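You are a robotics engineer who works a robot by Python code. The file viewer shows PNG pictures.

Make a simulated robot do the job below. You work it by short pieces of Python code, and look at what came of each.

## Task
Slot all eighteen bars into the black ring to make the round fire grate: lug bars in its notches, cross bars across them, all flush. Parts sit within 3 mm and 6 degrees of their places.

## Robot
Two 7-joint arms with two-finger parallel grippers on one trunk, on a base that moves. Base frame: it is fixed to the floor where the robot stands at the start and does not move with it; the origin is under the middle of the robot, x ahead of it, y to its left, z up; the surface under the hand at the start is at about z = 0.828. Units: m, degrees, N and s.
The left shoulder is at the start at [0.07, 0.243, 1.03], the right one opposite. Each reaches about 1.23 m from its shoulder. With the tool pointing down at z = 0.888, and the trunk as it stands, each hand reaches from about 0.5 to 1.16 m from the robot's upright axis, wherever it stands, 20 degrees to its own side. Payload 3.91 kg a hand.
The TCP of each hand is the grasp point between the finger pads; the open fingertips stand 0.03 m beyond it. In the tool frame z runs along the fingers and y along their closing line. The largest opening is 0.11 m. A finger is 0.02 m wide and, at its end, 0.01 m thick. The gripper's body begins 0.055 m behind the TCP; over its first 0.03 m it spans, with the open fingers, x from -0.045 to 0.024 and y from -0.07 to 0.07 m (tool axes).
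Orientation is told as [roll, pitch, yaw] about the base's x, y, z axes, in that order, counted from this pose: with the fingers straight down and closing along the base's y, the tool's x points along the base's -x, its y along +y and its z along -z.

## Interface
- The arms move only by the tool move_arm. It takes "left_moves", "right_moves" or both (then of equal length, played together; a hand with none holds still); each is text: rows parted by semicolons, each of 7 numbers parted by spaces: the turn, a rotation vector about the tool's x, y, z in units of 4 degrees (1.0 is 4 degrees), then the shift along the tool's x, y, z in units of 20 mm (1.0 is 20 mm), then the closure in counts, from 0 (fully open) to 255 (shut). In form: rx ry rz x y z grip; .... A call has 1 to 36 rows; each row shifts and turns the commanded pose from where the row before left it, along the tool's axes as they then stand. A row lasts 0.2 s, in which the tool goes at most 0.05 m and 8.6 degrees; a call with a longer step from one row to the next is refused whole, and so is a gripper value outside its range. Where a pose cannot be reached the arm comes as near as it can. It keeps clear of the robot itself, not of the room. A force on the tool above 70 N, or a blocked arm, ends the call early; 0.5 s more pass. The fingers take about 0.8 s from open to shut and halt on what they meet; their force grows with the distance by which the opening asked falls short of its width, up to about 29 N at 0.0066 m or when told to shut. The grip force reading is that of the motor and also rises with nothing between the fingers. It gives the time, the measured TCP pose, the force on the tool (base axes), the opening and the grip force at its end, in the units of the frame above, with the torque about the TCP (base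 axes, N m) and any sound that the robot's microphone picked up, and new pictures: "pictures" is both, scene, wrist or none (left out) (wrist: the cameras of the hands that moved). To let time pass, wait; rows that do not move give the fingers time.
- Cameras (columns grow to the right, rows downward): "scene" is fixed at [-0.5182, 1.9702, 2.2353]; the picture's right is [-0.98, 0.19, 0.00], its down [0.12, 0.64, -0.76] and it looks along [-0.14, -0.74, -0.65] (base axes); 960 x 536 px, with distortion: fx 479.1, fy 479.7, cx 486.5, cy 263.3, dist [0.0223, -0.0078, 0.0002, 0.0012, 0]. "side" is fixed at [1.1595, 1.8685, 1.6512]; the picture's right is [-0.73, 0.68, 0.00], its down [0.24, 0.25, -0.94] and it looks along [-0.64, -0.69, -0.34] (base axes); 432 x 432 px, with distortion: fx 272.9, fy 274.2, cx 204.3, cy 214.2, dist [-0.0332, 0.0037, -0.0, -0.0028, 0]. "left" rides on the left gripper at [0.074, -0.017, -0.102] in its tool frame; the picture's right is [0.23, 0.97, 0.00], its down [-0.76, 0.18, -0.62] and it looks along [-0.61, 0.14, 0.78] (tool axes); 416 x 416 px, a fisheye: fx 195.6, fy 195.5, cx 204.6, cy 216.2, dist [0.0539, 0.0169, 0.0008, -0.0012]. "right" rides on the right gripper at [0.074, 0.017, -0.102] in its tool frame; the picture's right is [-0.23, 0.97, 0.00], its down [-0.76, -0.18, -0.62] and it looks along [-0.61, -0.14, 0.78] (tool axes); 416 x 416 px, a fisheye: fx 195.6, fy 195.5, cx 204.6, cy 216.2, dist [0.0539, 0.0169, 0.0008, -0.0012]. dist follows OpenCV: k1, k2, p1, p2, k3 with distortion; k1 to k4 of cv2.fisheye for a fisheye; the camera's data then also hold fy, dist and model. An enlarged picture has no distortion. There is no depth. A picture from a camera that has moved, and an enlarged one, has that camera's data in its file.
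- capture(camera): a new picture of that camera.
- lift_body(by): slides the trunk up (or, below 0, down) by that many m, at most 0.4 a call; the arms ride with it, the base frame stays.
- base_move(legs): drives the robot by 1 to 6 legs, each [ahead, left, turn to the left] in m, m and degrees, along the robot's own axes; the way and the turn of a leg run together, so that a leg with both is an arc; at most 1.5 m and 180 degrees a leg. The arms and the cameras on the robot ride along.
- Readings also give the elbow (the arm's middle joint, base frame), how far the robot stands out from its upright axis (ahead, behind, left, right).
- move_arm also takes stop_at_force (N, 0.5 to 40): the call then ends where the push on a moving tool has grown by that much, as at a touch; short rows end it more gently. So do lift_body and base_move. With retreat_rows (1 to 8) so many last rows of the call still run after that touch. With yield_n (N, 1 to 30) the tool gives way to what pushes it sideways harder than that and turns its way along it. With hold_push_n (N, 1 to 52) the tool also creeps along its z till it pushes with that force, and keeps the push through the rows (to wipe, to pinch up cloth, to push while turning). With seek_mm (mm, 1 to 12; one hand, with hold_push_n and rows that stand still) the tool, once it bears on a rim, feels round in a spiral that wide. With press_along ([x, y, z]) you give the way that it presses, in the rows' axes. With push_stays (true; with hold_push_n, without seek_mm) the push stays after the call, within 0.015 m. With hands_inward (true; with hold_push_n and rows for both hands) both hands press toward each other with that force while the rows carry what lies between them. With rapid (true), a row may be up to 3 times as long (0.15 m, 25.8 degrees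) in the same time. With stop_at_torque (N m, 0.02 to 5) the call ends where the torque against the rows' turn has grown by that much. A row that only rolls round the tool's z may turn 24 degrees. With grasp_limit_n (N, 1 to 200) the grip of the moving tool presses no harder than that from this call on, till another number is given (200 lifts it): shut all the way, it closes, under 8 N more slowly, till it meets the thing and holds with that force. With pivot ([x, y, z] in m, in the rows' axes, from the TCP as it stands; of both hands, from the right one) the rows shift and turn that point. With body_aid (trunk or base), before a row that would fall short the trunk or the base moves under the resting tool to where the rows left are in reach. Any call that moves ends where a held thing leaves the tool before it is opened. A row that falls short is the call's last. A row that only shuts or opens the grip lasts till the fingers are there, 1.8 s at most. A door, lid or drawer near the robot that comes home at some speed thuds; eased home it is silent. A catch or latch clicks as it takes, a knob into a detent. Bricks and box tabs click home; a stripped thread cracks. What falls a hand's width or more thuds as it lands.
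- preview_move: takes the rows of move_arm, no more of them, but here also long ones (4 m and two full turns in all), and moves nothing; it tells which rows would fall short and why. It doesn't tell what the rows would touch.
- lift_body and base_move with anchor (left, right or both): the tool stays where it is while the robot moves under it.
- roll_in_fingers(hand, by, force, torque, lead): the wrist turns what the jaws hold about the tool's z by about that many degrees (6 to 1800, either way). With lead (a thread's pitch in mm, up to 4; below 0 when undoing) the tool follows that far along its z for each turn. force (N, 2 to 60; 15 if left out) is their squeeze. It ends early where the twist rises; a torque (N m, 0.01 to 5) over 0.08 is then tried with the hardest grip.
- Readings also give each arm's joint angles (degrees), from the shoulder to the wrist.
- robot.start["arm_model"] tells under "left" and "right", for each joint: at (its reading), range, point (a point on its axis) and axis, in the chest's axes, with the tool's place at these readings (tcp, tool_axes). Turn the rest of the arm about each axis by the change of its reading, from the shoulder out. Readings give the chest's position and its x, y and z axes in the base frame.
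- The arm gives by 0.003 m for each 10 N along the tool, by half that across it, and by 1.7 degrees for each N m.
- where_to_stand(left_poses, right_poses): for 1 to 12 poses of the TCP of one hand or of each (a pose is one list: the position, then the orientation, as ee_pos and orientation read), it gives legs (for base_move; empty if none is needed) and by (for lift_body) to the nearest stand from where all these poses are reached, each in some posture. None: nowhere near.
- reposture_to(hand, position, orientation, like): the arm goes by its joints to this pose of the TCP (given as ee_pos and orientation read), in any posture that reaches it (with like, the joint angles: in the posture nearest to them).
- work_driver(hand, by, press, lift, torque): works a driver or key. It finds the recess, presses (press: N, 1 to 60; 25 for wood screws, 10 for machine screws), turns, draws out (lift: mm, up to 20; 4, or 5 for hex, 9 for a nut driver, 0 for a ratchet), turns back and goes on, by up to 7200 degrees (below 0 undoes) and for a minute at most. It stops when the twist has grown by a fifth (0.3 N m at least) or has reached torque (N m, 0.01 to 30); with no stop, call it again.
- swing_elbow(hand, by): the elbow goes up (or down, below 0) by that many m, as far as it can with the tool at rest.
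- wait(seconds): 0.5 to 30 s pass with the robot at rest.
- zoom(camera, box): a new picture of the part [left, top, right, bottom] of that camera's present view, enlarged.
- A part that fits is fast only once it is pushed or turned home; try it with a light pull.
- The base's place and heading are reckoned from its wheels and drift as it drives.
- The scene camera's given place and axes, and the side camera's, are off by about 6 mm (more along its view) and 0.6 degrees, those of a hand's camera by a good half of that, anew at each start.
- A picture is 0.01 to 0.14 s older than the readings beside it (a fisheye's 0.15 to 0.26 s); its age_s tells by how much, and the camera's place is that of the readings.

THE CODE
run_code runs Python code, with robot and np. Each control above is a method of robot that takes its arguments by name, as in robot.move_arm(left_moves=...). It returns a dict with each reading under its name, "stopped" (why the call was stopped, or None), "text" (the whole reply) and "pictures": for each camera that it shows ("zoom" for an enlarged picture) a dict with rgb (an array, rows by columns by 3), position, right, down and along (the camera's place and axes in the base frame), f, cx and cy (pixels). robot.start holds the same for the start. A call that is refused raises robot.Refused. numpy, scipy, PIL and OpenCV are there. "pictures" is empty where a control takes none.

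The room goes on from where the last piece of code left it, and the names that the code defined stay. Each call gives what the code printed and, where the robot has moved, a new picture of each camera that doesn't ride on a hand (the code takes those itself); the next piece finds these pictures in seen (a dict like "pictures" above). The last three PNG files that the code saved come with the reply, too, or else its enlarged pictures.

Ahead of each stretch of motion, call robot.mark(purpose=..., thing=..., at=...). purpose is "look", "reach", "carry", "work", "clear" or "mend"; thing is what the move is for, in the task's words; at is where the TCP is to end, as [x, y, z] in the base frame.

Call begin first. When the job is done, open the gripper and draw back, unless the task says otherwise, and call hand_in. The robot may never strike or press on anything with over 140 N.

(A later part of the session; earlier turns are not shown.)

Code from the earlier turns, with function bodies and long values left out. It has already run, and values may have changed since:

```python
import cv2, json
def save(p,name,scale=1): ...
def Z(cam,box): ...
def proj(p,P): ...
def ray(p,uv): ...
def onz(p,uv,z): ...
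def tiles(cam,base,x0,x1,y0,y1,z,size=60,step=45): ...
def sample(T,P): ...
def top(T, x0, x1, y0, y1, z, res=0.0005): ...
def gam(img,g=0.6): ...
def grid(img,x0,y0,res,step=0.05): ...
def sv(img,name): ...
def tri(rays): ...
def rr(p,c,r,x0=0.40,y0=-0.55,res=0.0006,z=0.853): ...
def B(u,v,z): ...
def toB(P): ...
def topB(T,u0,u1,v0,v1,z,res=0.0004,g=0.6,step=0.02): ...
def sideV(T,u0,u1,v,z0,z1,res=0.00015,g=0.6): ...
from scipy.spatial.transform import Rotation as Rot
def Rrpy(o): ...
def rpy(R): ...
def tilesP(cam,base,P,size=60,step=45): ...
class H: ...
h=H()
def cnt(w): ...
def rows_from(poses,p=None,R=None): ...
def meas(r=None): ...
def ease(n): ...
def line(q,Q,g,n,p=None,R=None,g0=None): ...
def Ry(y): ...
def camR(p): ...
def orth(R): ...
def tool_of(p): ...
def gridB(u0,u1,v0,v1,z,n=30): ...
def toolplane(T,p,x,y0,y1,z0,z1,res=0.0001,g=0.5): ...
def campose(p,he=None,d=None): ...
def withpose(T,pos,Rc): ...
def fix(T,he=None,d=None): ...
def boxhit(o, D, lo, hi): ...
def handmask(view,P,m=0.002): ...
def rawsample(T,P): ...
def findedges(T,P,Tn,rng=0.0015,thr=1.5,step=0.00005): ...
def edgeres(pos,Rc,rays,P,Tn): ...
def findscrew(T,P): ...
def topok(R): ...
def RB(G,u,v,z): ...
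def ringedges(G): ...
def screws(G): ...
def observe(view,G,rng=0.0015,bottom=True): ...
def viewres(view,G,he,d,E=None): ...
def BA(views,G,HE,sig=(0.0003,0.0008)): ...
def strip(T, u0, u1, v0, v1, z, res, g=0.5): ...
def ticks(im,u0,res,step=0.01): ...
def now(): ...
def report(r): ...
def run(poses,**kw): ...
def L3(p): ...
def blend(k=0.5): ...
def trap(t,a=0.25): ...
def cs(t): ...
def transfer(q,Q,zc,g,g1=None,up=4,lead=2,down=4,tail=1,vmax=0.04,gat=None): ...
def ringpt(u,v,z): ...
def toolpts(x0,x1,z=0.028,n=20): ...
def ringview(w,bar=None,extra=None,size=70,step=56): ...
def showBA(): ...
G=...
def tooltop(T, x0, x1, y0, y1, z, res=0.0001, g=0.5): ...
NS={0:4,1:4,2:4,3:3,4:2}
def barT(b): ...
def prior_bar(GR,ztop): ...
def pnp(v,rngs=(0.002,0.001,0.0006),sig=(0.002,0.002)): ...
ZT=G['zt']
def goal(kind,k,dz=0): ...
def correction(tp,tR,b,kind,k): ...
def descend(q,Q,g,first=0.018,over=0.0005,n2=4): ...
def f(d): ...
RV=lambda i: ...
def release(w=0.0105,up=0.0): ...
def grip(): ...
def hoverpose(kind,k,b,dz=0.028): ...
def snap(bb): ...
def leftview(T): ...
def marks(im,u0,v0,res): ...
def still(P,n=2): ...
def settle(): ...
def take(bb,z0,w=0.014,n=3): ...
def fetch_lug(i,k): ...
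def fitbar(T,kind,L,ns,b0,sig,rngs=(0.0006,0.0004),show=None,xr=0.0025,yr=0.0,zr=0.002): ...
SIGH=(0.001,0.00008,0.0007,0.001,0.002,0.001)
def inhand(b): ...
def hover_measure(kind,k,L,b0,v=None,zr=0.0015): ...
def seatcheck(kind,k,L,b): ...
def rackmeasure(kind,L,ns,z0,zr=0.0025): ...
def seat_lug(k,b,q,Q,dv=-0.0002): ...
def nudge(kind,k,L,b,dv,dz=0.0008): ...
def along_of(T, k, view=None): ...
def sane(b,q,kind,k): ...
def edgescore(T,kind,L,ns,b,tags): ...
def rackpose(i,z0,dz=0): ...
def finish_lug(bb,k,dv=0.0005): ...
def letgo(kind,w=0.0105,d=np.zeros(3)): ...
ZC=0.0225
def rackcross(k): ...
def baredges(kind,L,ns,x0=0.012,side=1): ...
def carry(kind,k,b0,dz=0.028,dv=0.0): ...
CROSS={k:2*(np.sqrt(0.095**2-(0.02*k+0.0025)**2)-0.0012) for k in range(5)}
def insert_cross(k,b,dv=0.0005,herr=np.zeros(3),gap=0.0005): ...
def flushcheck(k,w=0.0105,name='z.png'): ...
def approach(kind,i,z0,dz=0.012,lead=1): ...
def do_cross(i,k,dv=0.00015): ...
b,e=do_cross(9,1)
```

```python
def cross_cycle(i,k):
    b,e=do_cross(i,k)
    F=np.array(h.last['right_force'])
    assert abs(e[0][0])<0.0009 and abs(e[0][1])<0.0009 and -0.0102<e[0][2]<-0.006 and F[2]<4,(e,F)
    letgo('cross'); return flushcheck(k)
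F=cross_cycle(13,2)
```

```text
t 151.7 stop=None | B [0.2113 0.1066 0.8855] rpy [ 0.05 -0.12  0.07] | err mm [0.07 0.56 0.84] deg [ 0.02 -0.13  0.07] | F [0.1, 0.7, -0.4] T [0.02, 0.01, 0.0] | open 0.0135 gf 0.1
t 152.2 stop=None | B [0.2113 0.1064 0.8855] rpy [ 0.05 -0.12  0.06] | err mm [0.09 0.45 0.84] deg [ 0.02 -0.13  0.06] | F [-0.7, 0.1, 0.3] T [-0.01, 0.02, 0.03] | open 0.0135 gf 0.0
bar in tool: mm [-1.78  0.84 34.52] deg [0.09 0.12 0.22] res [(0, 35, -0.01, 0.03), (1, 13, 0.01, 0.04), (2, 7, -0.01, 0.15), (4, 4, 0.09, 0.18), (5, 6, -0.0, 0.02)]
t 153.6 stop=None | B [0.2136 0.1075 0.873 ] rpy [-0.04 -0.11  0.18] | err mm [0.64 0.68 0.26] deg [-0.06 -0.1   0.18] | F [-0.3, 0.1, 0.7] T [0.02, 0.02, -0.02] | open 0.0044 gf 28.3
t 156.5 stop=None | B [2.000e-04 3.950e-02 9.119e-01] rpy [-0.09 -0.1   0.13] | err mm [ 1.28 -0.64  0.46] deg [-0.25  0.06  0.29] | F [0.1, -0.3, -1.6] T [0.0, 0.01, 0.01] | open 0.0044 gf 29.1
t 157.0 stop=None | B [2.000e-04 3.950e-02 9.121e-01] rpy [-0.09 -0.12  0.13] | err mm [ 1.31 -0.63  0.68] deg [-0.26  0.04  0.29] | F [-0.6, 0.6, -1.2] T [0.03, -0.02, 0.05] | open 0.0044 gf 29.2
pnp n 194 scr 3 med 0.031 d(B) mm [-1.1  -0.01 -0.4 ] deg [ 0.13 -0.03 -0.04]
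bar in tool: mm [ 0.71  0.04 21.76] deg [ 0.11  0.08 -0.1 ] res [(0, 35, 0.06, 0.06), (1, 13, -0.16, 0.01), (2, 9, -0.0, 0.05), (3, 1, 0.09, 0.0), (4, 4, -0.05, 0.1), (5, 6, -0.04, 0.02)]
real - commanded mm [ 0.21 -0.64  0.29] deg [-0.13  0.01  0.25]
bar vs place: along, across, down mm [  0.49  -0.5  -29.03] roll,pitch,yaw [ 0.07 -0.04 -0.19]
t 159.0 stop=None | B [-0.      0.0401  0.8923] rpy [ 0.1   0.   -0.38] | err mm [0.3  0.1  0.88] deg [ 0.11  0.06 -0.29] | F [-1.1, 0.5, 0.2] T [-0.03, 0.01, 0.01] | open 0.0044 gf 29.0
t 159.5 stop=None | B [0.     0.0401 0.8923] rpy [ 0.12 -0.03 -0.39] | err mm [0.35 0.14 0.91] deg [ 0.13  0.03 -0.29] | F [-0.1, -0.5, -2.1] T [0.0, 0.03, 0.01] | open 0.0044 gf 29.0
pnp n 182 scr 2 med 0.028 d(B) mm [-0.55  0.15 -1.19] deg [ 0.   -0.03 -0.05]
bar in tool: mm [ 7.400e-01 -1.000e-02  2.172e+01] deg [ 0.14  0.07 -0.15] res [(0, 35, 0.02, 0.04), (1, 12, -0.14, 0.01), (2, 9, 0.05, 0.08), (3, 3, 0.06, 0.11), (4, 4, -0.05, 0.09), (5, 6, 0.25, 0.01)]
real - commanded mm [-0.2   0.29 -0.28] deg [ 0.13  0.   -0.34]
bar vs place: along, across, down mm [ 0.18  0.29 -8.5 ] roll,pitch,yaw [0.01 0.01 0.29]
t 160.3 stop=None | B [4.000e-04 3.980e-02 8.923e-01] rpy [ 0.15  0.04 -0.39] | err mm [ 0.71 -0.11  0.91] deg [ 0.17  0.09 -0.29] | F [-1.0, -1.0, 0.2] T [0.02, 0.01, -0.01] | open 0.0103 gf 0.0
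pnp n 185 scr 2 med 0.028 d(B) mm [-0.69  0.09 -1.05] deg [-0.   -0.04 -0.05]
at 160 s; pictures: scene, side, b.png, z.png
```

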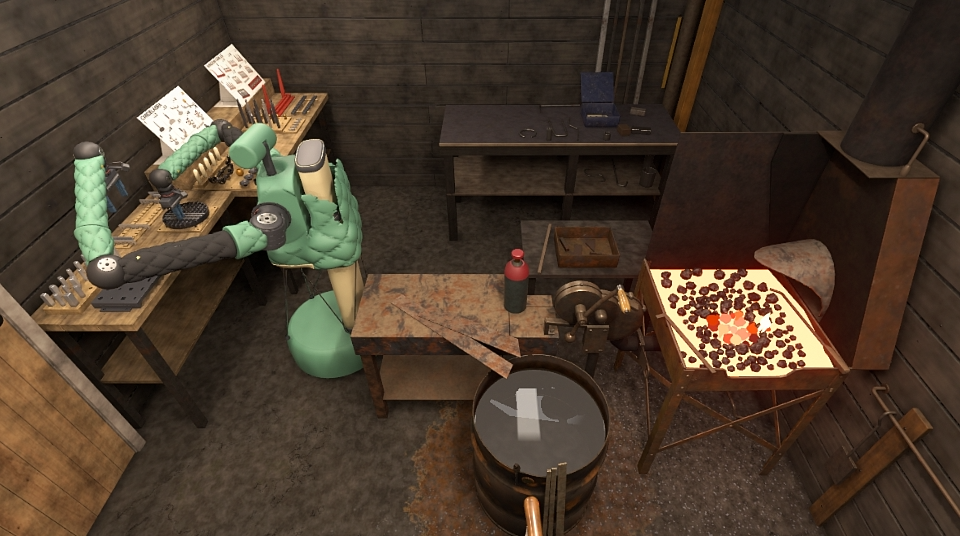

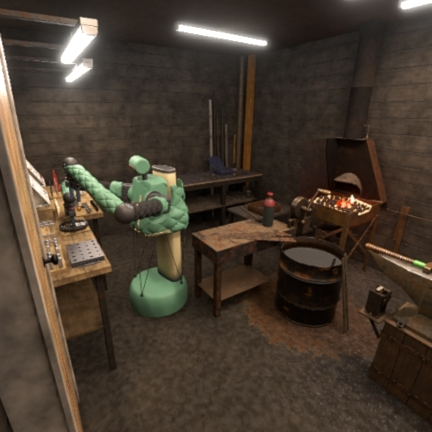

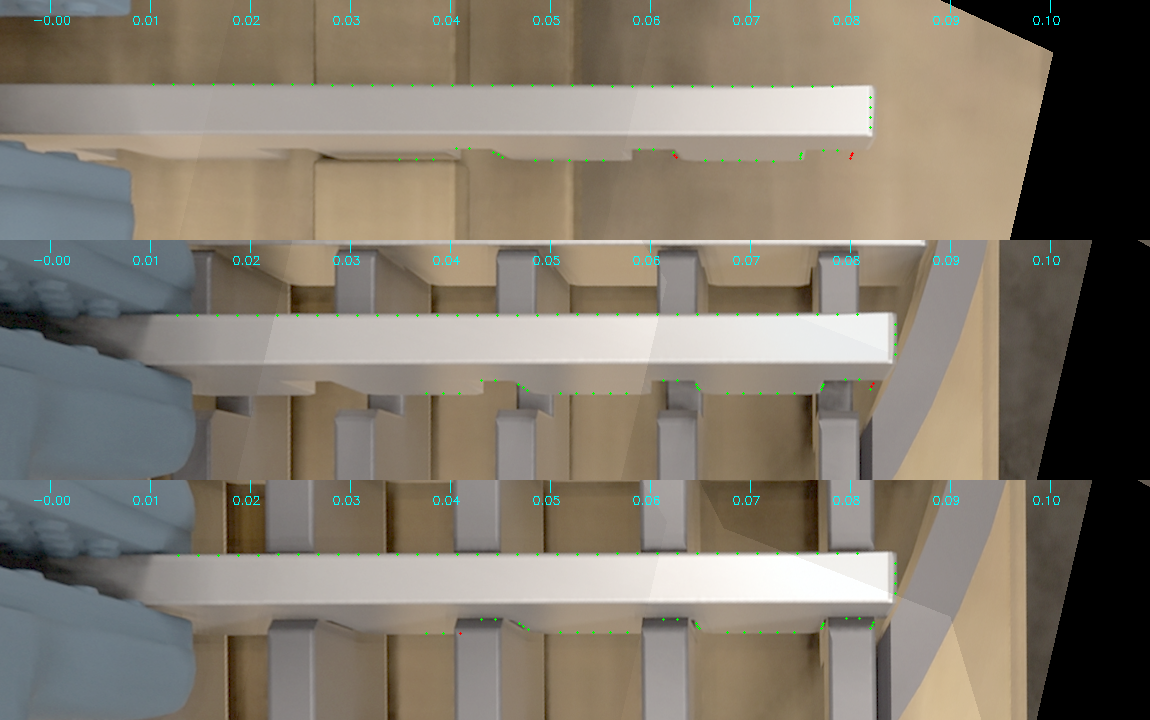

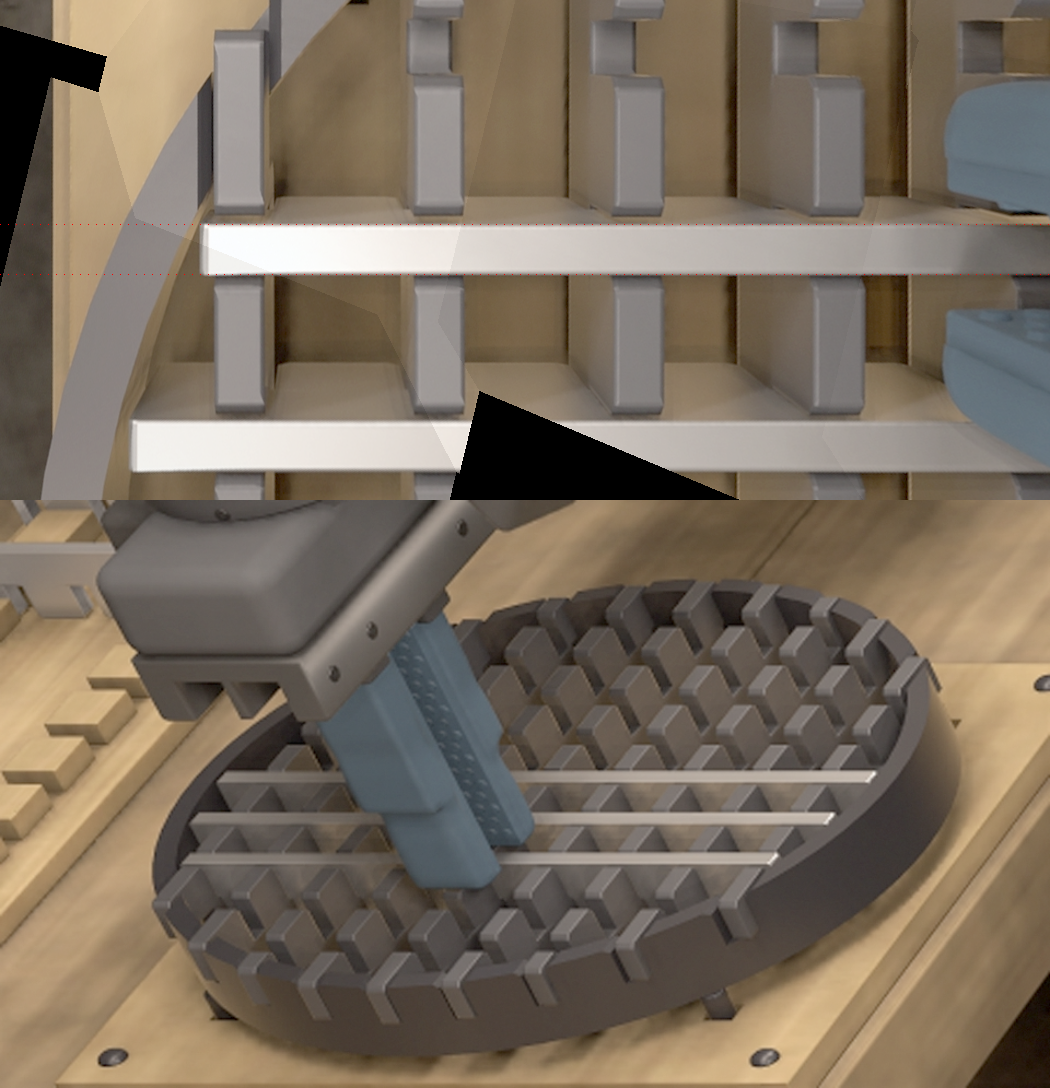

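```python
BIAS=np.array([0.0,-0.0011,-0.0004])
F=cross_cycle(17,3)
```

```text
t 162.7 stop=None | B [0.2137 0.203  0.8861] rpy [-0.    0.13 -0.33] | err mm [1.53 0.33 1.23] deg [ 0.02  0.13 -0.33] | F [-0.9, -0.1, -0.4] T [-0.02, -0.01, 0.0] | open 0.0136 gf 0.1
t 163.2 stop=None | B [0.2136 0.2034 0.886 ] rpy [ 0.03  0.04 -0.33] | err mm [1.45 0.66 1.14] deg [ 0.04  0.03 -0.33] | F [-0.4, 0.1, -0.1] T [0.01, 0.01, 0.0] | open 0.0136 gf 0.0
bar in tool: mm [-0.   -0.27 34.52] deg [ 0.08 -0.03 -0.21] res [(0, 28, -0.01, 0.03), (1, 9, 0.02, 0.17), (2, 6, 0.07, 0.03), (4, 4, -0.1, 0.06), (5, 4, 0.01, 0.02)]
t 164.5 stop=None | B [0.2128 0.2026 0.8726] rpy [ 0.03  0.16 -0.32] | err mm [ 0.57  0.19 -0.29] deg [ 0.06  0.15 -0.32] | F [-0.1, -2.1, 2.7] T [-0.05, 0.03, 0.02] | open 0.0042 gf 28.9
t 167.6 stop=None | B [4.000e-04 5.980e-02 9.123e-01] rpy [-0.02  0.23 -0.38] | err mm [ 1.46 -0.29  0.92] deg [-0.18  0.11 -0.22] | F [-1.0, 0.2, -1.9] T [0.02, -0.03, -0.02] | open 0.0042 gf 29.1
t 168.1 stop=None | B [3.000e-04 5.970e-02 9.126e-01] rpy [-0.01  0.2  -0.38] | err mm [ 1.33 -0.4   1.25] deg [-0.17  0.08 -0.21] | F [0.5, 0.3, -0.7] T [-0.02, -0.03, 0.0] | open 0.0042 gf 29.3
pnp n 197 scr 3 med 0.036 d(B) mm [-0.9   0.55 -1.24] deg [ 0.09 -0.06 -0.01]
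bar in tool: mm [-2.800e-01  2.000e-02  2.193e+01] deg [ 0.13 -0.15 -0.14] res [(0, 28, 0.06, 0.05), (1, 9, -0.16, 0.01), (2, 6, 0.05, 0.09), (4, 4, -0.09, 0.08), (5, 4, -0.05, 0.03)]
real - commanded mm [0.42 0.15 0.  ] deg [-0.07  0.02 -0.23]
bar vs place: along, across, down mm [ -0.7    0.29 -28.57] roll,pitch,yaw [0.03 0.01 0.26]
t 169.8 stop=None | B [-2.000e-04  6.140e-02  8.926e-01] rpy [ 0.09  0.12 -0.27] | err mm [1.01 1.22 1.23] deg [ 0.08 -0.05 -0.13] | F [-0.7, -0.9, -1.2] T [-0.06, -0.04, -0.02] | open 0.0042 gf 29.1
t 170.3 stop=None | B [-0.      0.0613  0.8926] rpy [ 0.09  0.09 -0.26] | err mm [1.17 1.17 1.16] deg [ 0.08 -0.07 -0.12] | F [0.0, -0.1, -1.9] T [-0.04, 0.01, 0.0] | open 0.0042 gf 28.5
pnp n 183 scr 2 med 0.038 d(B) mm [-1.19 -0.87 -1.49] deg [-0.    0.03 -0.06]
bar in tool: mm [-2.100e-01 -2.000e-02  2.187e+01] deg [ 0.15 -0.15 -0.18] res [(0, 28, 0.02, 0.03), (1, 8, -0.14, 0.01), (2, 6, 0.1, 0.12), (4, 4, -0.15, 0.13), (5, 4, 0.3, 0.01)]
real - commanded mm [-0.02  0.3  -0.33] deg [ 0.08 -0.04 -0.18]
bar vs place: along, across, down mm [-0.03  0.48 -8.3 ] roll,pitch,yaw [ 0.07 -0.03  0.15]
t 171.1 stop=None | B [-7.000e-04  6.150e-02  8.926e-01] rpy [ 0.1   0.16 -0.26] | err mm [0.52 1.29 1.17] deg [ 0.1  -0.01 -0.12] | F [-0.2, -0.4, 1.0] T [-0.02, 0.0, -0.01] | open 0.0104 gf 0.3
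pnp n 183 scr 2 med 0.036 d(B) mm [-1.2  -0.84 -1.49] deg [ 0.01  0.01 -0.05]
at 171 s; pictures: scene, side, b.png, z.png
```

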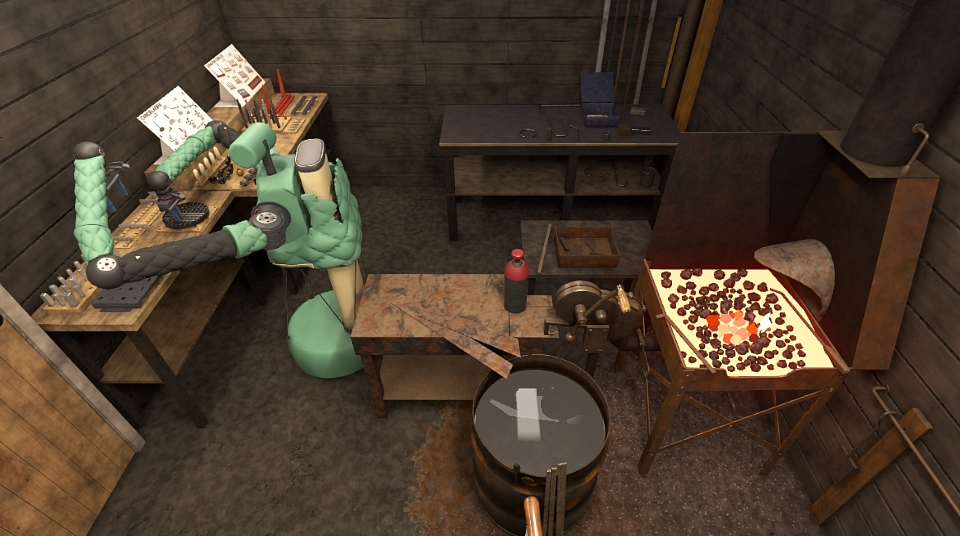

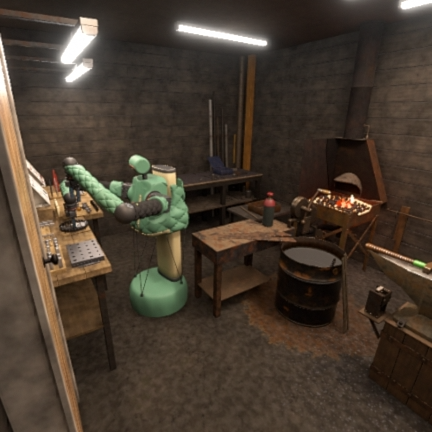

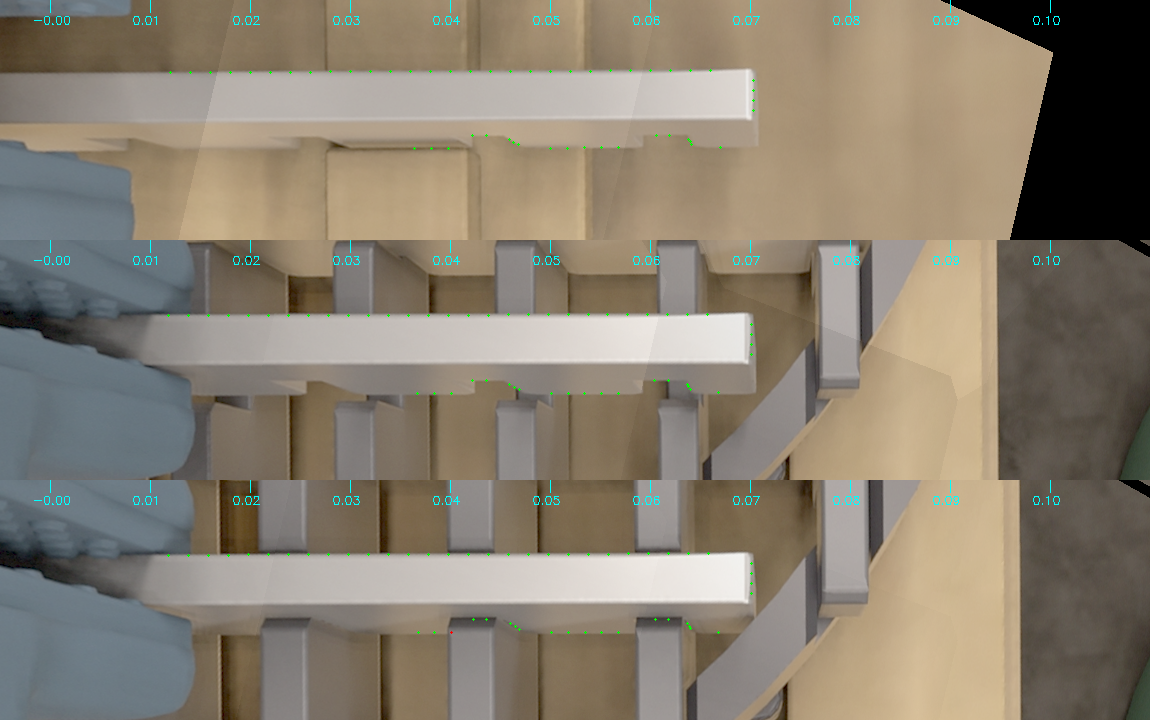

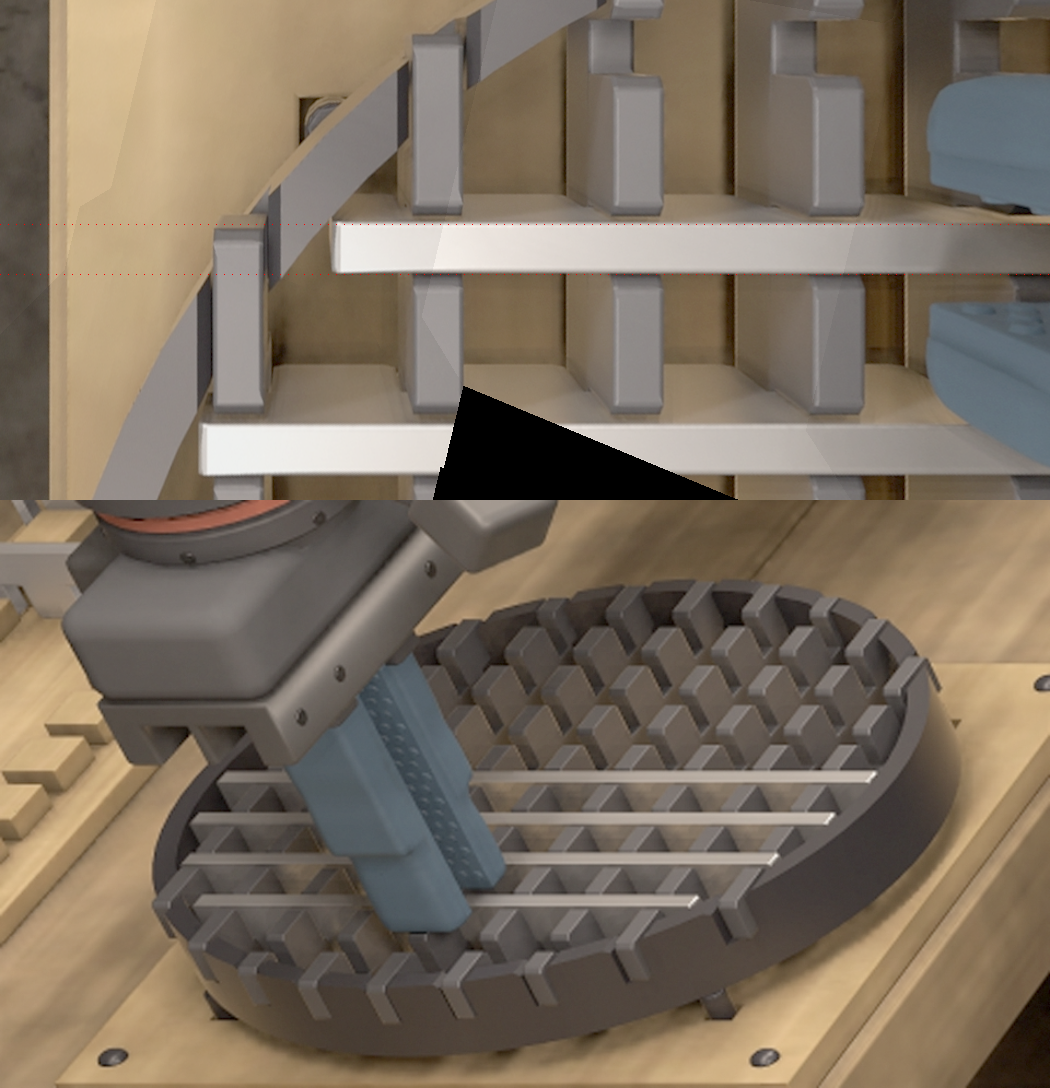

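```python
b,e=do_cross(16,4,dv=0.0)
```

```text
t 173.7 stop=None | B [0.2111 0.1797 0.8859] rpy [-0.11  0.12  0.26] | err mm [-1.14  1.    0.98] deg [-0.09  0.14  0.26] | F [0.1, -1.3, -0.4] T [0.02, -0.05, 0.0] | open 0.0132 gf 0.0
t 174.2 stop=None | B [0.2111 0.18   0.8863] rpy [-0.11  0.06  0.28] | err mm [-1.08  1.33  1.36] deg [-0.1   0.08  0.28] | F [-0.7, 0.7, 0.0] T [0.01, 0.01, -0.02] | open 0.0132 gf 0.0
bar in tool: mm [-1.29 -0.63 34.51] deg [ 0.04 -0.05  0.22] res [(0, 16, -0.02, 0.03), (1, 3, -0.26, 0.21), (2, 6, 0.08, 0.02), (4, 4, -0.06, 0.08), (5, 2, 0.01, 0.02)]
t 175.5 stop=None | B [0.2133 0.179  0.8739] rpy [-0.15 -0.    0.19] | err mm [-0.18  0.98  1.06] deg [-0.15  0.03  0.19] | F [-0.2, 0.0, -0.2] T [-0.01, -0.03, 0.0] | open 0.0043 gf 28.9
t 178.3 stop=None | B [-3.000e-04  8.020e-02  9.111e-01] rpy [ 0.07 -0.19 -0.32] | err mm [ 0.78  0.29 -0.27] deg [-0.13 -0.16 -0.15] | F [-0.5, 0.2, -0.8] T [-0.03, 0.0, 0.0] | open 0.0042 gf 29.0
t 178.8 stop=None | B [-0.0026  0.0801  0.9112] rpy [ 0.03 -0.07 -0.22] | err mm [-1.5   0.14 -0.21] deg [-0.15 -0.04 -0.06] | F [-0.9, 0.9, -1.1] T [0.01, -0.02, -0.02] | open 0.0042 gf 29.2
pnp n 174 scr 2 med 0.035 d(B) mm [0.38 0.45 0.52] deg [-0.02 -0.09 -0.05]
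bar in tool: mm [ 6.100e-01 -2.000e-02  2.201e+01] deg [ 0.16  0.01 -0.2 ] res [(0, 16, 0.02, 0.03), (1, 3, -0.08, 0.01), (2, 6, 0.01, 0.02), (4, 4, -0.01, 0.1), (5, 2, -0.06, 0.01)]
real - commanded mm [-1.12  0.59  0.31] deg [-0.17 -0.13 -0.11]
bar vs place: along, across, down mm [  1.66   0.52 -28.8 ] roll,pitch,yaw [ 0.13 -0.15  0.08]
t 180.6 stop=None | B [0.     0.0799 0.8923] rpy [ 0.06 -0.25 -0.28] | err mm [ 0.76 -0.28  0.91] deg [ 0.01 -0.25 -0.09] | F [-0.5, 0.8, -0.6] T [0.04, -0.03, 0.04] | open 0.0042 gf 28.4
t 181.1 stop=None | B [-0.      0.0799  0.8923] rpy [ 0.06 -0.24 -0.28] | err mm [ 0.73 -0.27  0.89] deg [ 0.02 -0.23 -0.09] | F [-0.5, 1.4, -1.3] T [0.02, 0.01, 0.02] | open 0.0042 gf 29.1
pnp n 165 scr 1 med 0.029 d(B) mm [-0.15  0.01 -1.46] deg [ 0.03  0.05 -0.03]
bar in tool: mm [-1.70e-01 -2.00e-02  2.19e+01] deg [ 0.17  0.02 -0.2 ] res [(0, 16, 0.01, 0.03), (1, 3, -0.06, 0.02), (2, 6, 0.25, 0.25), (4, 4, -0.02, 0.01), (5, 2, -0.18, 0.15)]
real - commanded mm [ 0.58 -0.26 -0.57] deg [ 0.05 -0.19 -0.12]
bar vs place: along, across, down mm [-1.15 -0.09 -8.03] roll,pitch,yaw [ 0.09 -0.16  0.12]
at 181 s; pictures: scene, side, b.png
```

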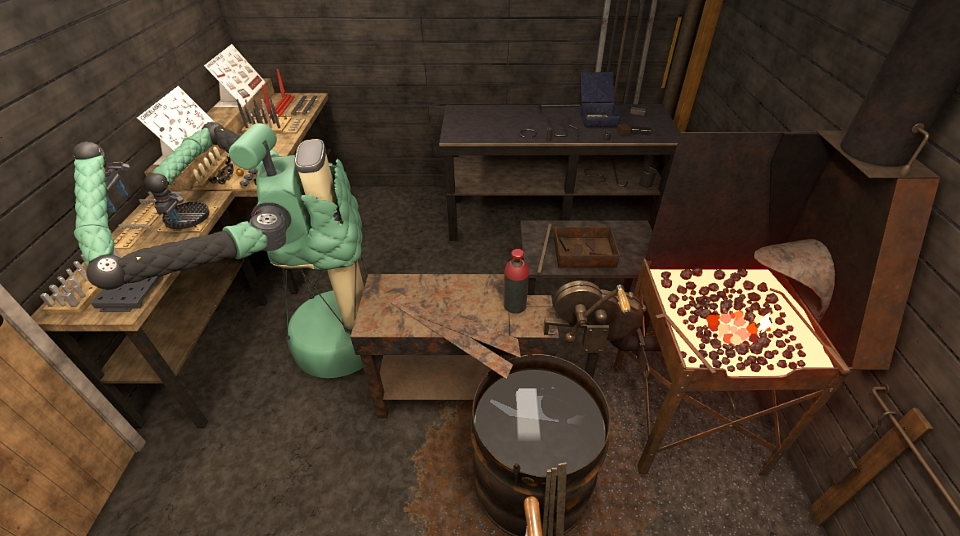

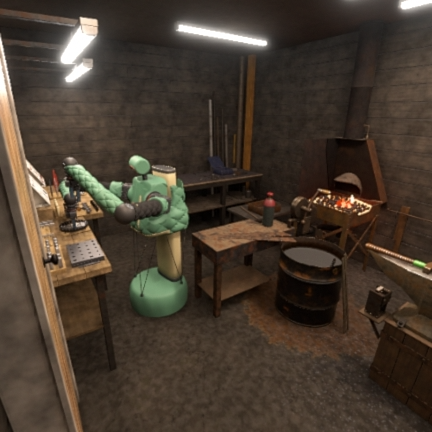

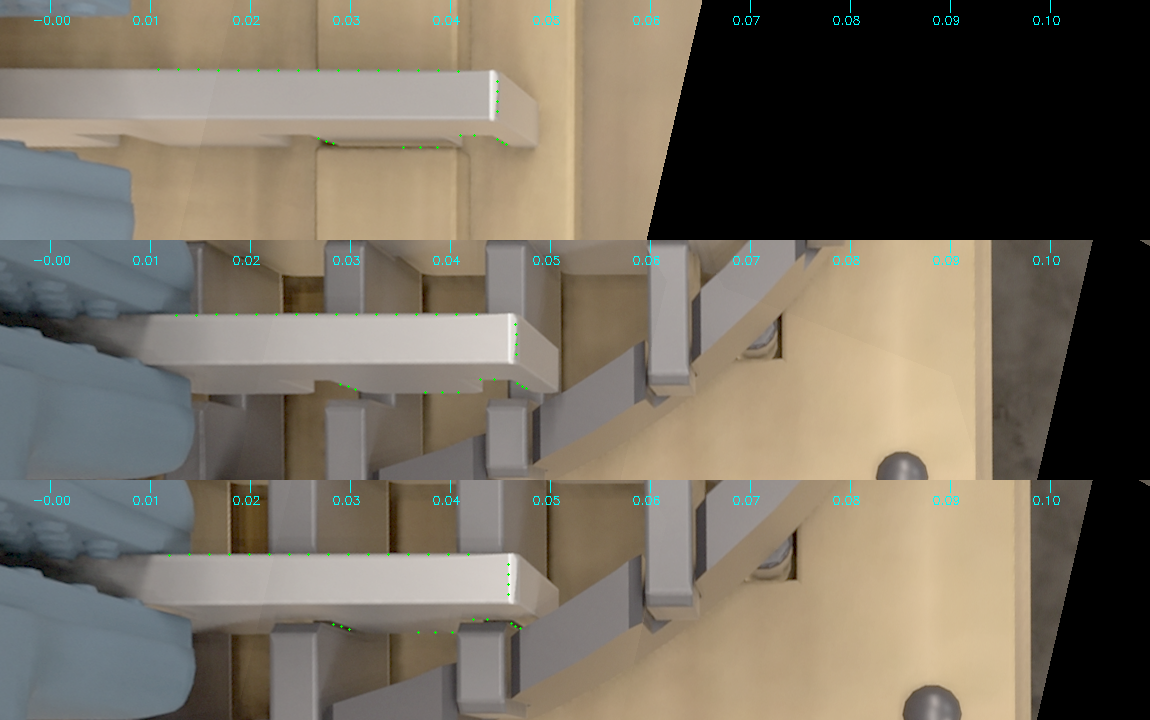

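```python
letgo('cross'); F=flushcheck(4)
```

```text
t 181.7 stop=None | B [0.     0.0796 0.8923] rpy [ 0.12 -0.16 -0.26] | err mm [ 0.79 -0.61  0.87] deg [ 0.09 -0.17 -0.07] | F [-0.3, 0.8, 1.9] T [0.03, 0.02, 0.0] | open 0.0101 gf 0.2
pnp n 163 scr 1 med 0.029 d(B) mm [-0.17  0.04 -1.43] deg [ 0.01  0.03 -0.04]
at 182 s; pictures: scene, side, z.png
```

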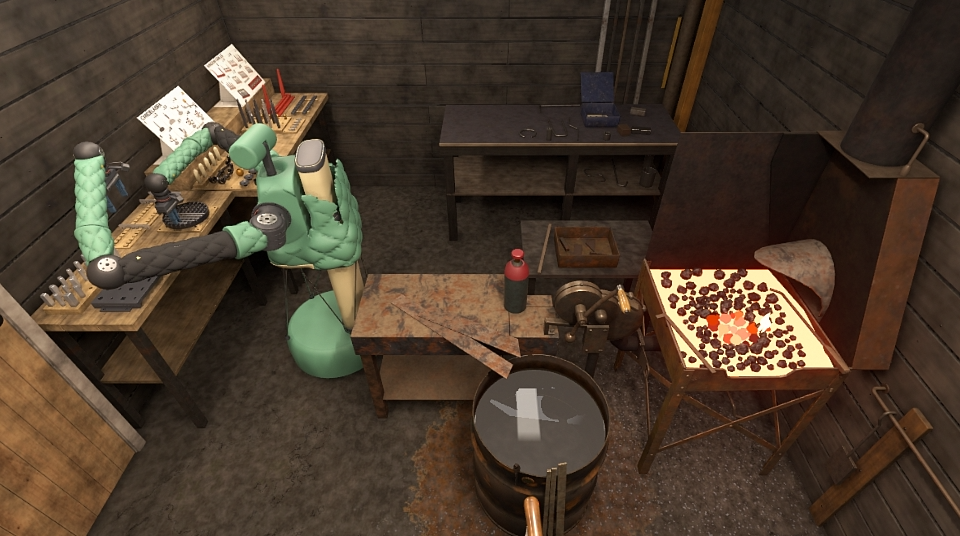

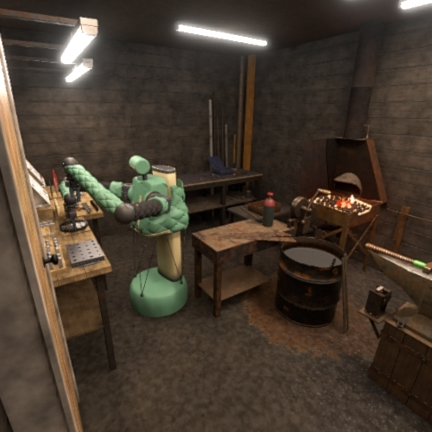

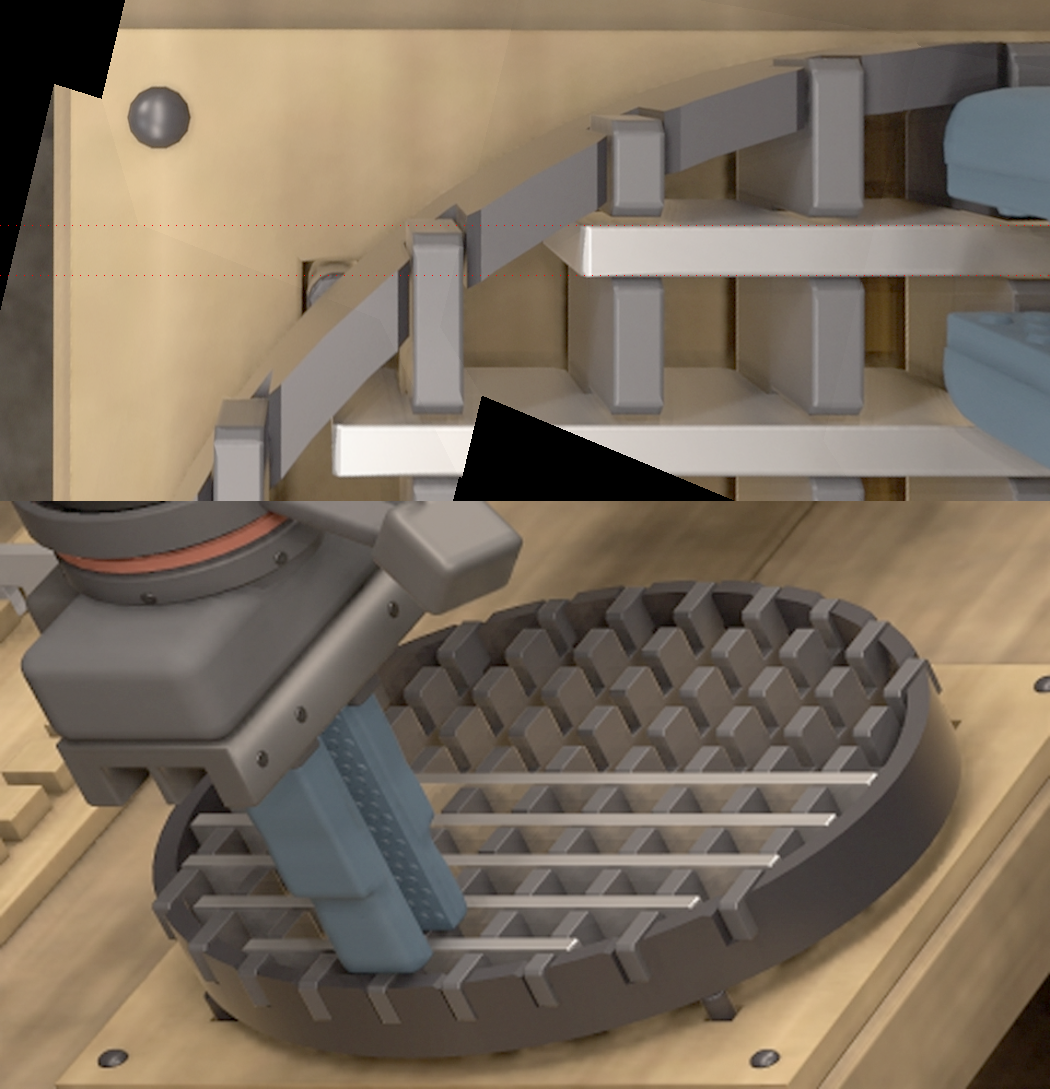

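```python
def seatcheck(kind,k,L,b):
    v=ringview(0.005,L); tp,tR=pnp(v); b2=fitbar(v['T'],kind,L,NS[abs(k)],inhand(b),SIGH,show='b.png',xr=0.0003,zr=0)
    print('real - commanded mm',((toB(tp)-toB(h.p))*1000).round(2),'deg',np.degrees(Rot.from_matrix(tR@h.R.T).as_rotvec()).round(2))
    correction(tp,tR,b2,kind,k); h.v=v
    t,R=barT(b2); gp,gR=goal(kind,k); return gR.T@(tp+tR@t-gp),np.degrees(Rot.from_matrix(gR.T@tR@R).as_rotvec())
def cross_cycle(i,k,dv=0.0001):
    b,e=do_cross(i,k,dv)
    F=np.array(h.last['right_force'])
    assert abs(e[0][0])<0.0009 and abs(e[0][1])<0.0009 and -0.0102<e[0][2]<-0.006 and F[2]<4,(e,F)
    letgo('cross'); return flushcheck(k)
F=cross_cycle(12,-3)
```

```text
t 184.2 stop=None | B [0.2132 0.0834 0.8849] rpy [0.13 0.13 0.35] | err mm [ 1.    0.67 -0.  ] deg [0.15 0.1  0.35] | F [0.0, -0.7, 1.1] T [0.01, -0.01, -0.01] | open 0.0141 gf 0.1
t 184.7 stop=None | B [0.2147 0.0825 0.884 ] rpy [0.12 0.04 0.15] | err mm [ 2.54 -0.25 -0.89] deg [0.12 0.02 0.15] | F [-0.1, 1.7, -0.5] T [-0.03, 0.0, 0.0] | open 0.0141 gf 0.0
bar in tool: mm [ 0.59 -0.27 34.5 ] deg [ 0.07 -0.04  0.22] res [(0, 28, -0.01, 0.03), (1, 9, 0.1, 0.06), (2, 6, 0.0, 0.1), (4, 4, -0.01, 0.06), (5, 4, -0.02, 0.0)]
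t 186.2 stop=None | B [0.2127 0.083  0.8732] rpy [0.21 0.17 0.05] | err mm [1.07 0.5  0.33] deg [0.24 0.12 0.05] | F [0.1, -0.3, -0.8] T [-0.01, 0.01, 0.01] | open 0.0047 gf 28.4
t 189.2 stop=None | B [ 4.000e-04 -6.010e-02  9.116e-01] rpy [0.2  0.3  0.09] | err mm [ 1.44 -0.09  0.16] deg [0.05 0.12 0.25] | F [-0.7, 1.1, -1.4] T [0.01, 0.0, 0.02] | open 0.0047 gf 29.0
t 189.7 stop=None | B [ 2.000e-04 -6.060e-02  9.119e-01] rpy [0.21 0.27 0.05] | err mm [ 1.17 -0.59  0.5 ] deg [0.05 0.09 0.22] | F [-0.7, 0.3, -1.5] T [0.0, 0.01, 0.02] | open 0.0047 gf 28.8
pnp n 178 scr 2 med 0.029 d(B) mm [-0.63 -0.29 -0.7 ] deg [ 0.07 -0.05 -0.06]
bar in tool: mm [-3.600e-01 -1.000e-02  2.151e+01] deg [ 0.13 -0.17 -0.15] res [(0, 28, 0.06, 0.06), (1, 9, -0.18, 0.02), (2, 6, 0.02, 0.01), (4, 4, -0.02, 0.06), (5, 4, -0.06, 0.01)]
real - commanded mm [ 0.54 -0.88 -0.2 ] deg [0.12 0.04 0.16]
bar vs place: along, across, down mm [ -0.87  -0.75 -28.79] roll,pitch,yaw [-0.15  0.06 -0.13]
t 191.4 stop=None | B [ 3.000e-04 -6.000e-02  8.917e-01] rpy [0.17 0.3  0.13] | err mm [1.56 0.15 0.26] deg [0.2  0.1  0.28] | F [-1.3, -0.3, 0.6] T [-0.01, 0.03, 0.0] | open 0.0047 gf 29.0
t 191.9 stop=None | B [ 3.000e-04 -6.000e-02  8.917e-01] rpy [0.16 0.3  0.12] | err mm [1.56 0.11 0.27] deg [0.18 0.1  0.27] | F [-1.3, -0.9, 0.9] T [-0.01, 0.08, -0.03] | open 0.0047 gf 28.6
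pnp n 169 scr 2 med 0.029 d(B) mm [-1.09  0.04 -0.75] deg [ 0.05 -0.03 -0.09]
bar in tool: mm [-3.400e-01  2.000e-02  2.133e+01] deg [ 0.14 -0.19 -0.14] res [(0, 28, 0.02, 0.06), (1, 9, -0.13, 0.02), (2, 6, 0.05, 0.06), (4, 4, -0.02, 0.07), (5, 4, -0.01, 0.11)]
real - commanded mm [ 0.47  0.15 -0.47] deg [0.24 0.07 0.17]
bar vs place: along, across, down mm [-0.55  0.13 -8.7 ] roll,pitch,yaw [-0.08  0.09 -0.16]
t 192.5 stop=None | B [ 5.000e-04 -5.950e-02  8.917e-01] rpy [0.16 0.38 0.12] | err mm [1.74 0.56 0.28] deg [0.19 0.17 0.26] | F [0.4, 0.4, 2.0] T [0.0, -0.01, -0.01] | open 0.0103 gf 0.0
pnp n 171 scr 2 med 0.028 d(B) mm [-1.02  0.05 -0.75] deg [ 0.05 -0.02 -0.09]
at 193 s; pictures: scene, side, b.png, z.png
```

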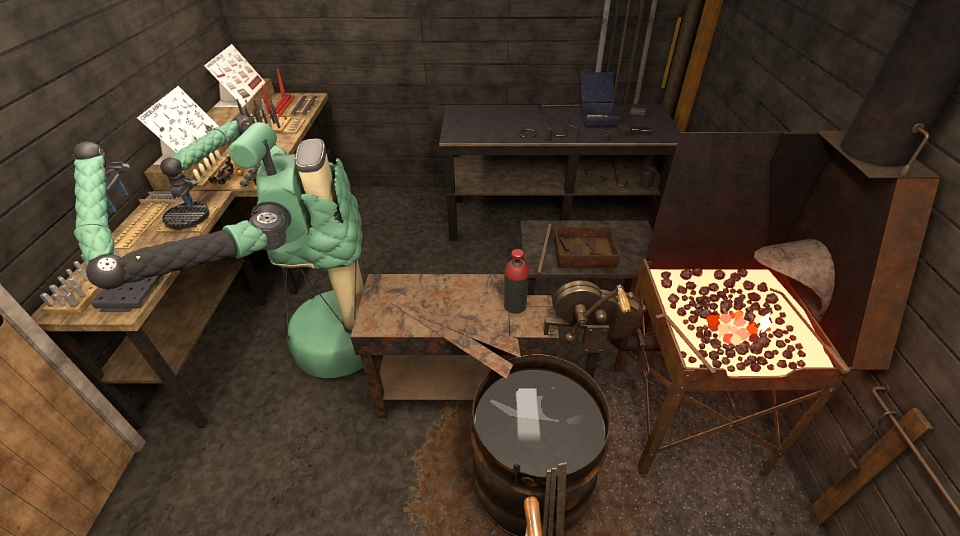

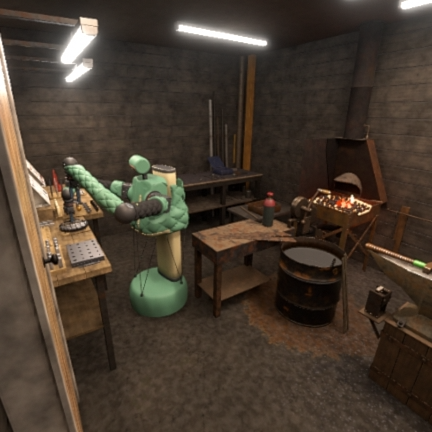

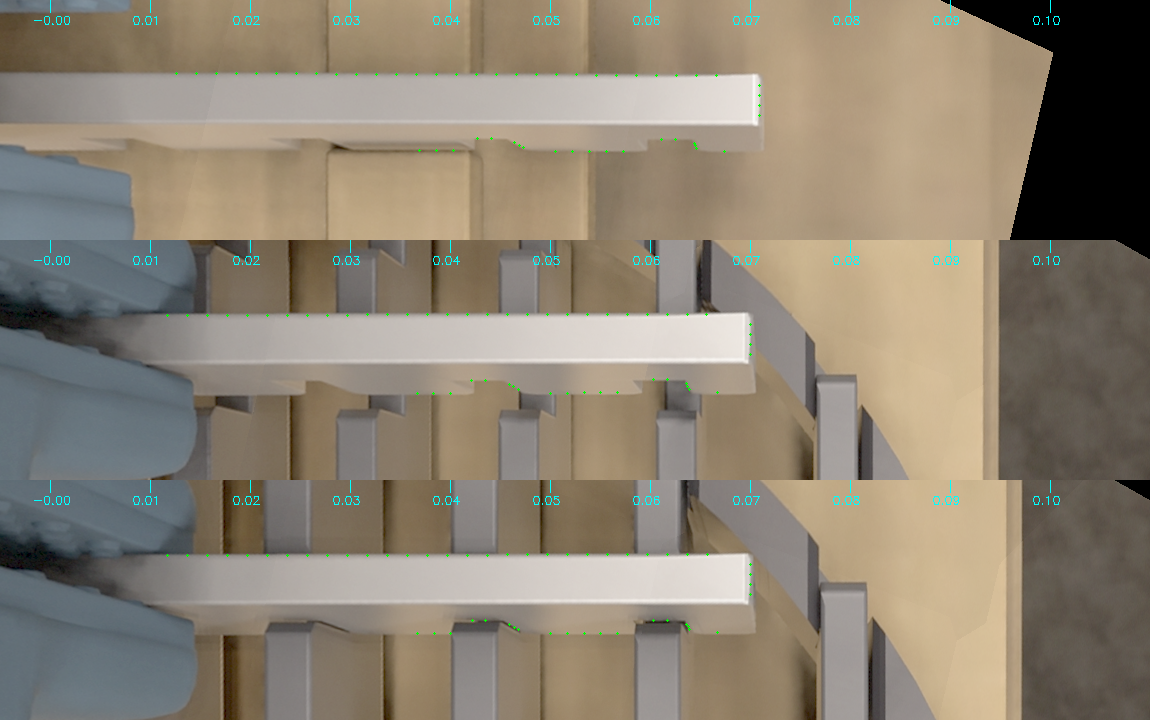

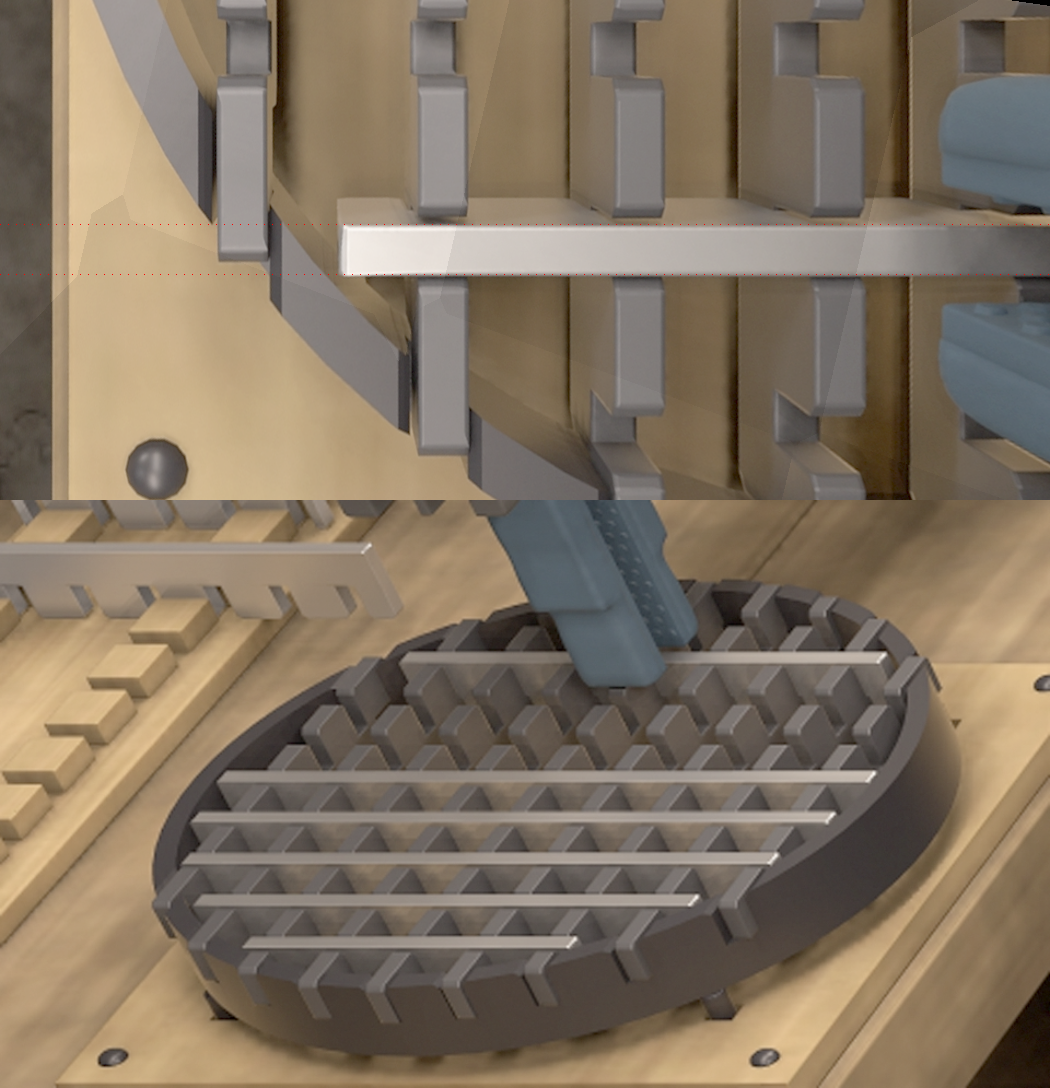

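```python
F=cross_cycle(3,-1)
```

```text
t 195.4 stop=None | B [ 0.2132 -0.1303  0.8847] rpy [-0.11 -0.09  0.14] | err mm [ 0.98  3.03 -0.24] deg [-0.13 -0.07  0.14] | F [-0.1, -0.1, -0.7] T [0.03, 0.0, 0.02] | open 0.0133 gf 0.2
t 195.9 stop=None | B [ 0.2132 -0.1304  0.8846] rpy [-0.11 -0.09  0.13] | err mm [ 0.99  2.93 -0.34] deg [-0.13 -0.07  0.13] | F [0.7, -0.1, -0.7] T [-0.01, 0.01, -0.01] | open 0.0133 gf 0.0
bar in tool: mm [ 1.47 -1.69 34.47] deg [-0.05  0.1   0.19] res [(0, 39, 0.0, 0.04), (1, 15, 0.0, 0.12), (2, 9, -0.03, 0.05), (3, 3, 0.24, 0.02), (4, 4, 0.04, 0.04), (5, 6, 0.02, 0.02)]
t 197.3 stop=None | B [ 0.2112 -0.1337  0.8723] rpy [-0.13  0.05  0.04] | err mm [ 0.45  1.31 -0.65] deg [-0.12  0.07  0.05] | F [-0.2, 0.8, -0.2] T [-0.01, 0.02, -0.01] | open 0.0043 gf 28.7
t 200.3 stop=None | B [-9.000e-04 -1.790e-02  9.118e-01] rpy [-0.17 -0.05  0.09] | err mm [0.16 2.09 0.42] deg [-0.35 -0.03  0.26] | F [0.4, 0.5, -1.1] T [-0.01, -0.01, -0.02] | open 0.0043 gf 28.9
t 200.8 stop=None | B [-6.000e-04 -1.780e-02  9.119e-01] rpy [-0.17 -0.05  0.12] | err mm [0.46 2.17 0.52] deg [-0.35 -0.03  0.28] | F [0.7, -0.2, -2.2] T [-0.02, 0.0, 0.01] | open 0.0043 gf 28.7
pnp n 185 scr 2 med 0.030 d(B) mm [-0.72 -0.96 -1.12] deg [ 0.03 -0.02 -0.09]
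bar in tool: mm [-3.900e-01  2.000e-02  2.159e+01] deg [ 0.1  -0.05 -0.11] res [(0, 39, 0.05, 0.05), (1, 15, -0.15, 0.01), (2, 9, 0.01, 0.03), (3, 3, 0.13, 0.01), (4, 4, -0.09, 0.03), (5, 6, -0.01, 0.0)]
real - commanded mm [-0.26  1.21 -0.6 ] deg [-0.32 -0.04  0.19]
bar vs place: along, across, down mm [ -0.17   1.21 -28.31] roll,pitch,yaw [ 0.23 -0.1  -0.13]
t 202.6 stop=None | B [-1.000e-04 -1.880e-02  8.926e-01] rpy [ 0.06  0.15 -0.14] | err mm [1.41 0.86 1.2 ] deg [ 0.08  0.09 -0.04] | F [-1.9, -0.8, -1.5] T [0.03, 0.02, -0.01] | open 0.0043 gf 28.2
t 203.1 stop=None | B [-0.     -0.0188  0.8926] rpy [ 0.08  0.13 -0.15] | err mm [1.45 0.78 1.21] deg [ 0.1   0.07 -0.05] | F [-1.4, 1.2, -1.5] T [0.04, 0.07, -0.03] | open 0.0043 gf 29.0
pnp n 178 scr 2 med 0.029 d(B) mm [-0.84 -0.61 -1.14] deg [ 0.04  0.01 -0.09]
bar in tool: mm [-0.14 -0.05 21.82] deg [ 0.16 -0.05 -0.18] res [(0, 39, 0.01, 0.04), (1, 15, -0.03, 0.07), (2, 9, 0.14, 0.11), (3, 2, 0.17, 0.1), (4, 4, -0.1, 0.08), (5, 6, 0.14, 0.02)]
real - commanded mm [0.61 0.16 0.08] deg [ 0.13  0.07 -0.14]
bar vs place: along, across, down mm [-0.26  0.54 -8.76] roll,pitch,yaw [0.05 0.09 0.07]
t 203.9 stop=None | B [ 0.0013 -0.0203  0.8913] rpy [ 0.14  0.24 -0.17] | err mm [ 2.78 -0.67 -0.14] deg [ 0.18  0.16 -0.06] | F [-1.0, 0.6, 0.5] T [-0.01, 0.01, 0.02] | open 0.0105 gf 0.0
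pnp n 185 scr 2 med 0.028 d(B) mm [-1.75  0.22  0.19] deg [ 0.04 -0.01 -0.09]
at 204 s; pictures: scene, side, b.png, z.png
```

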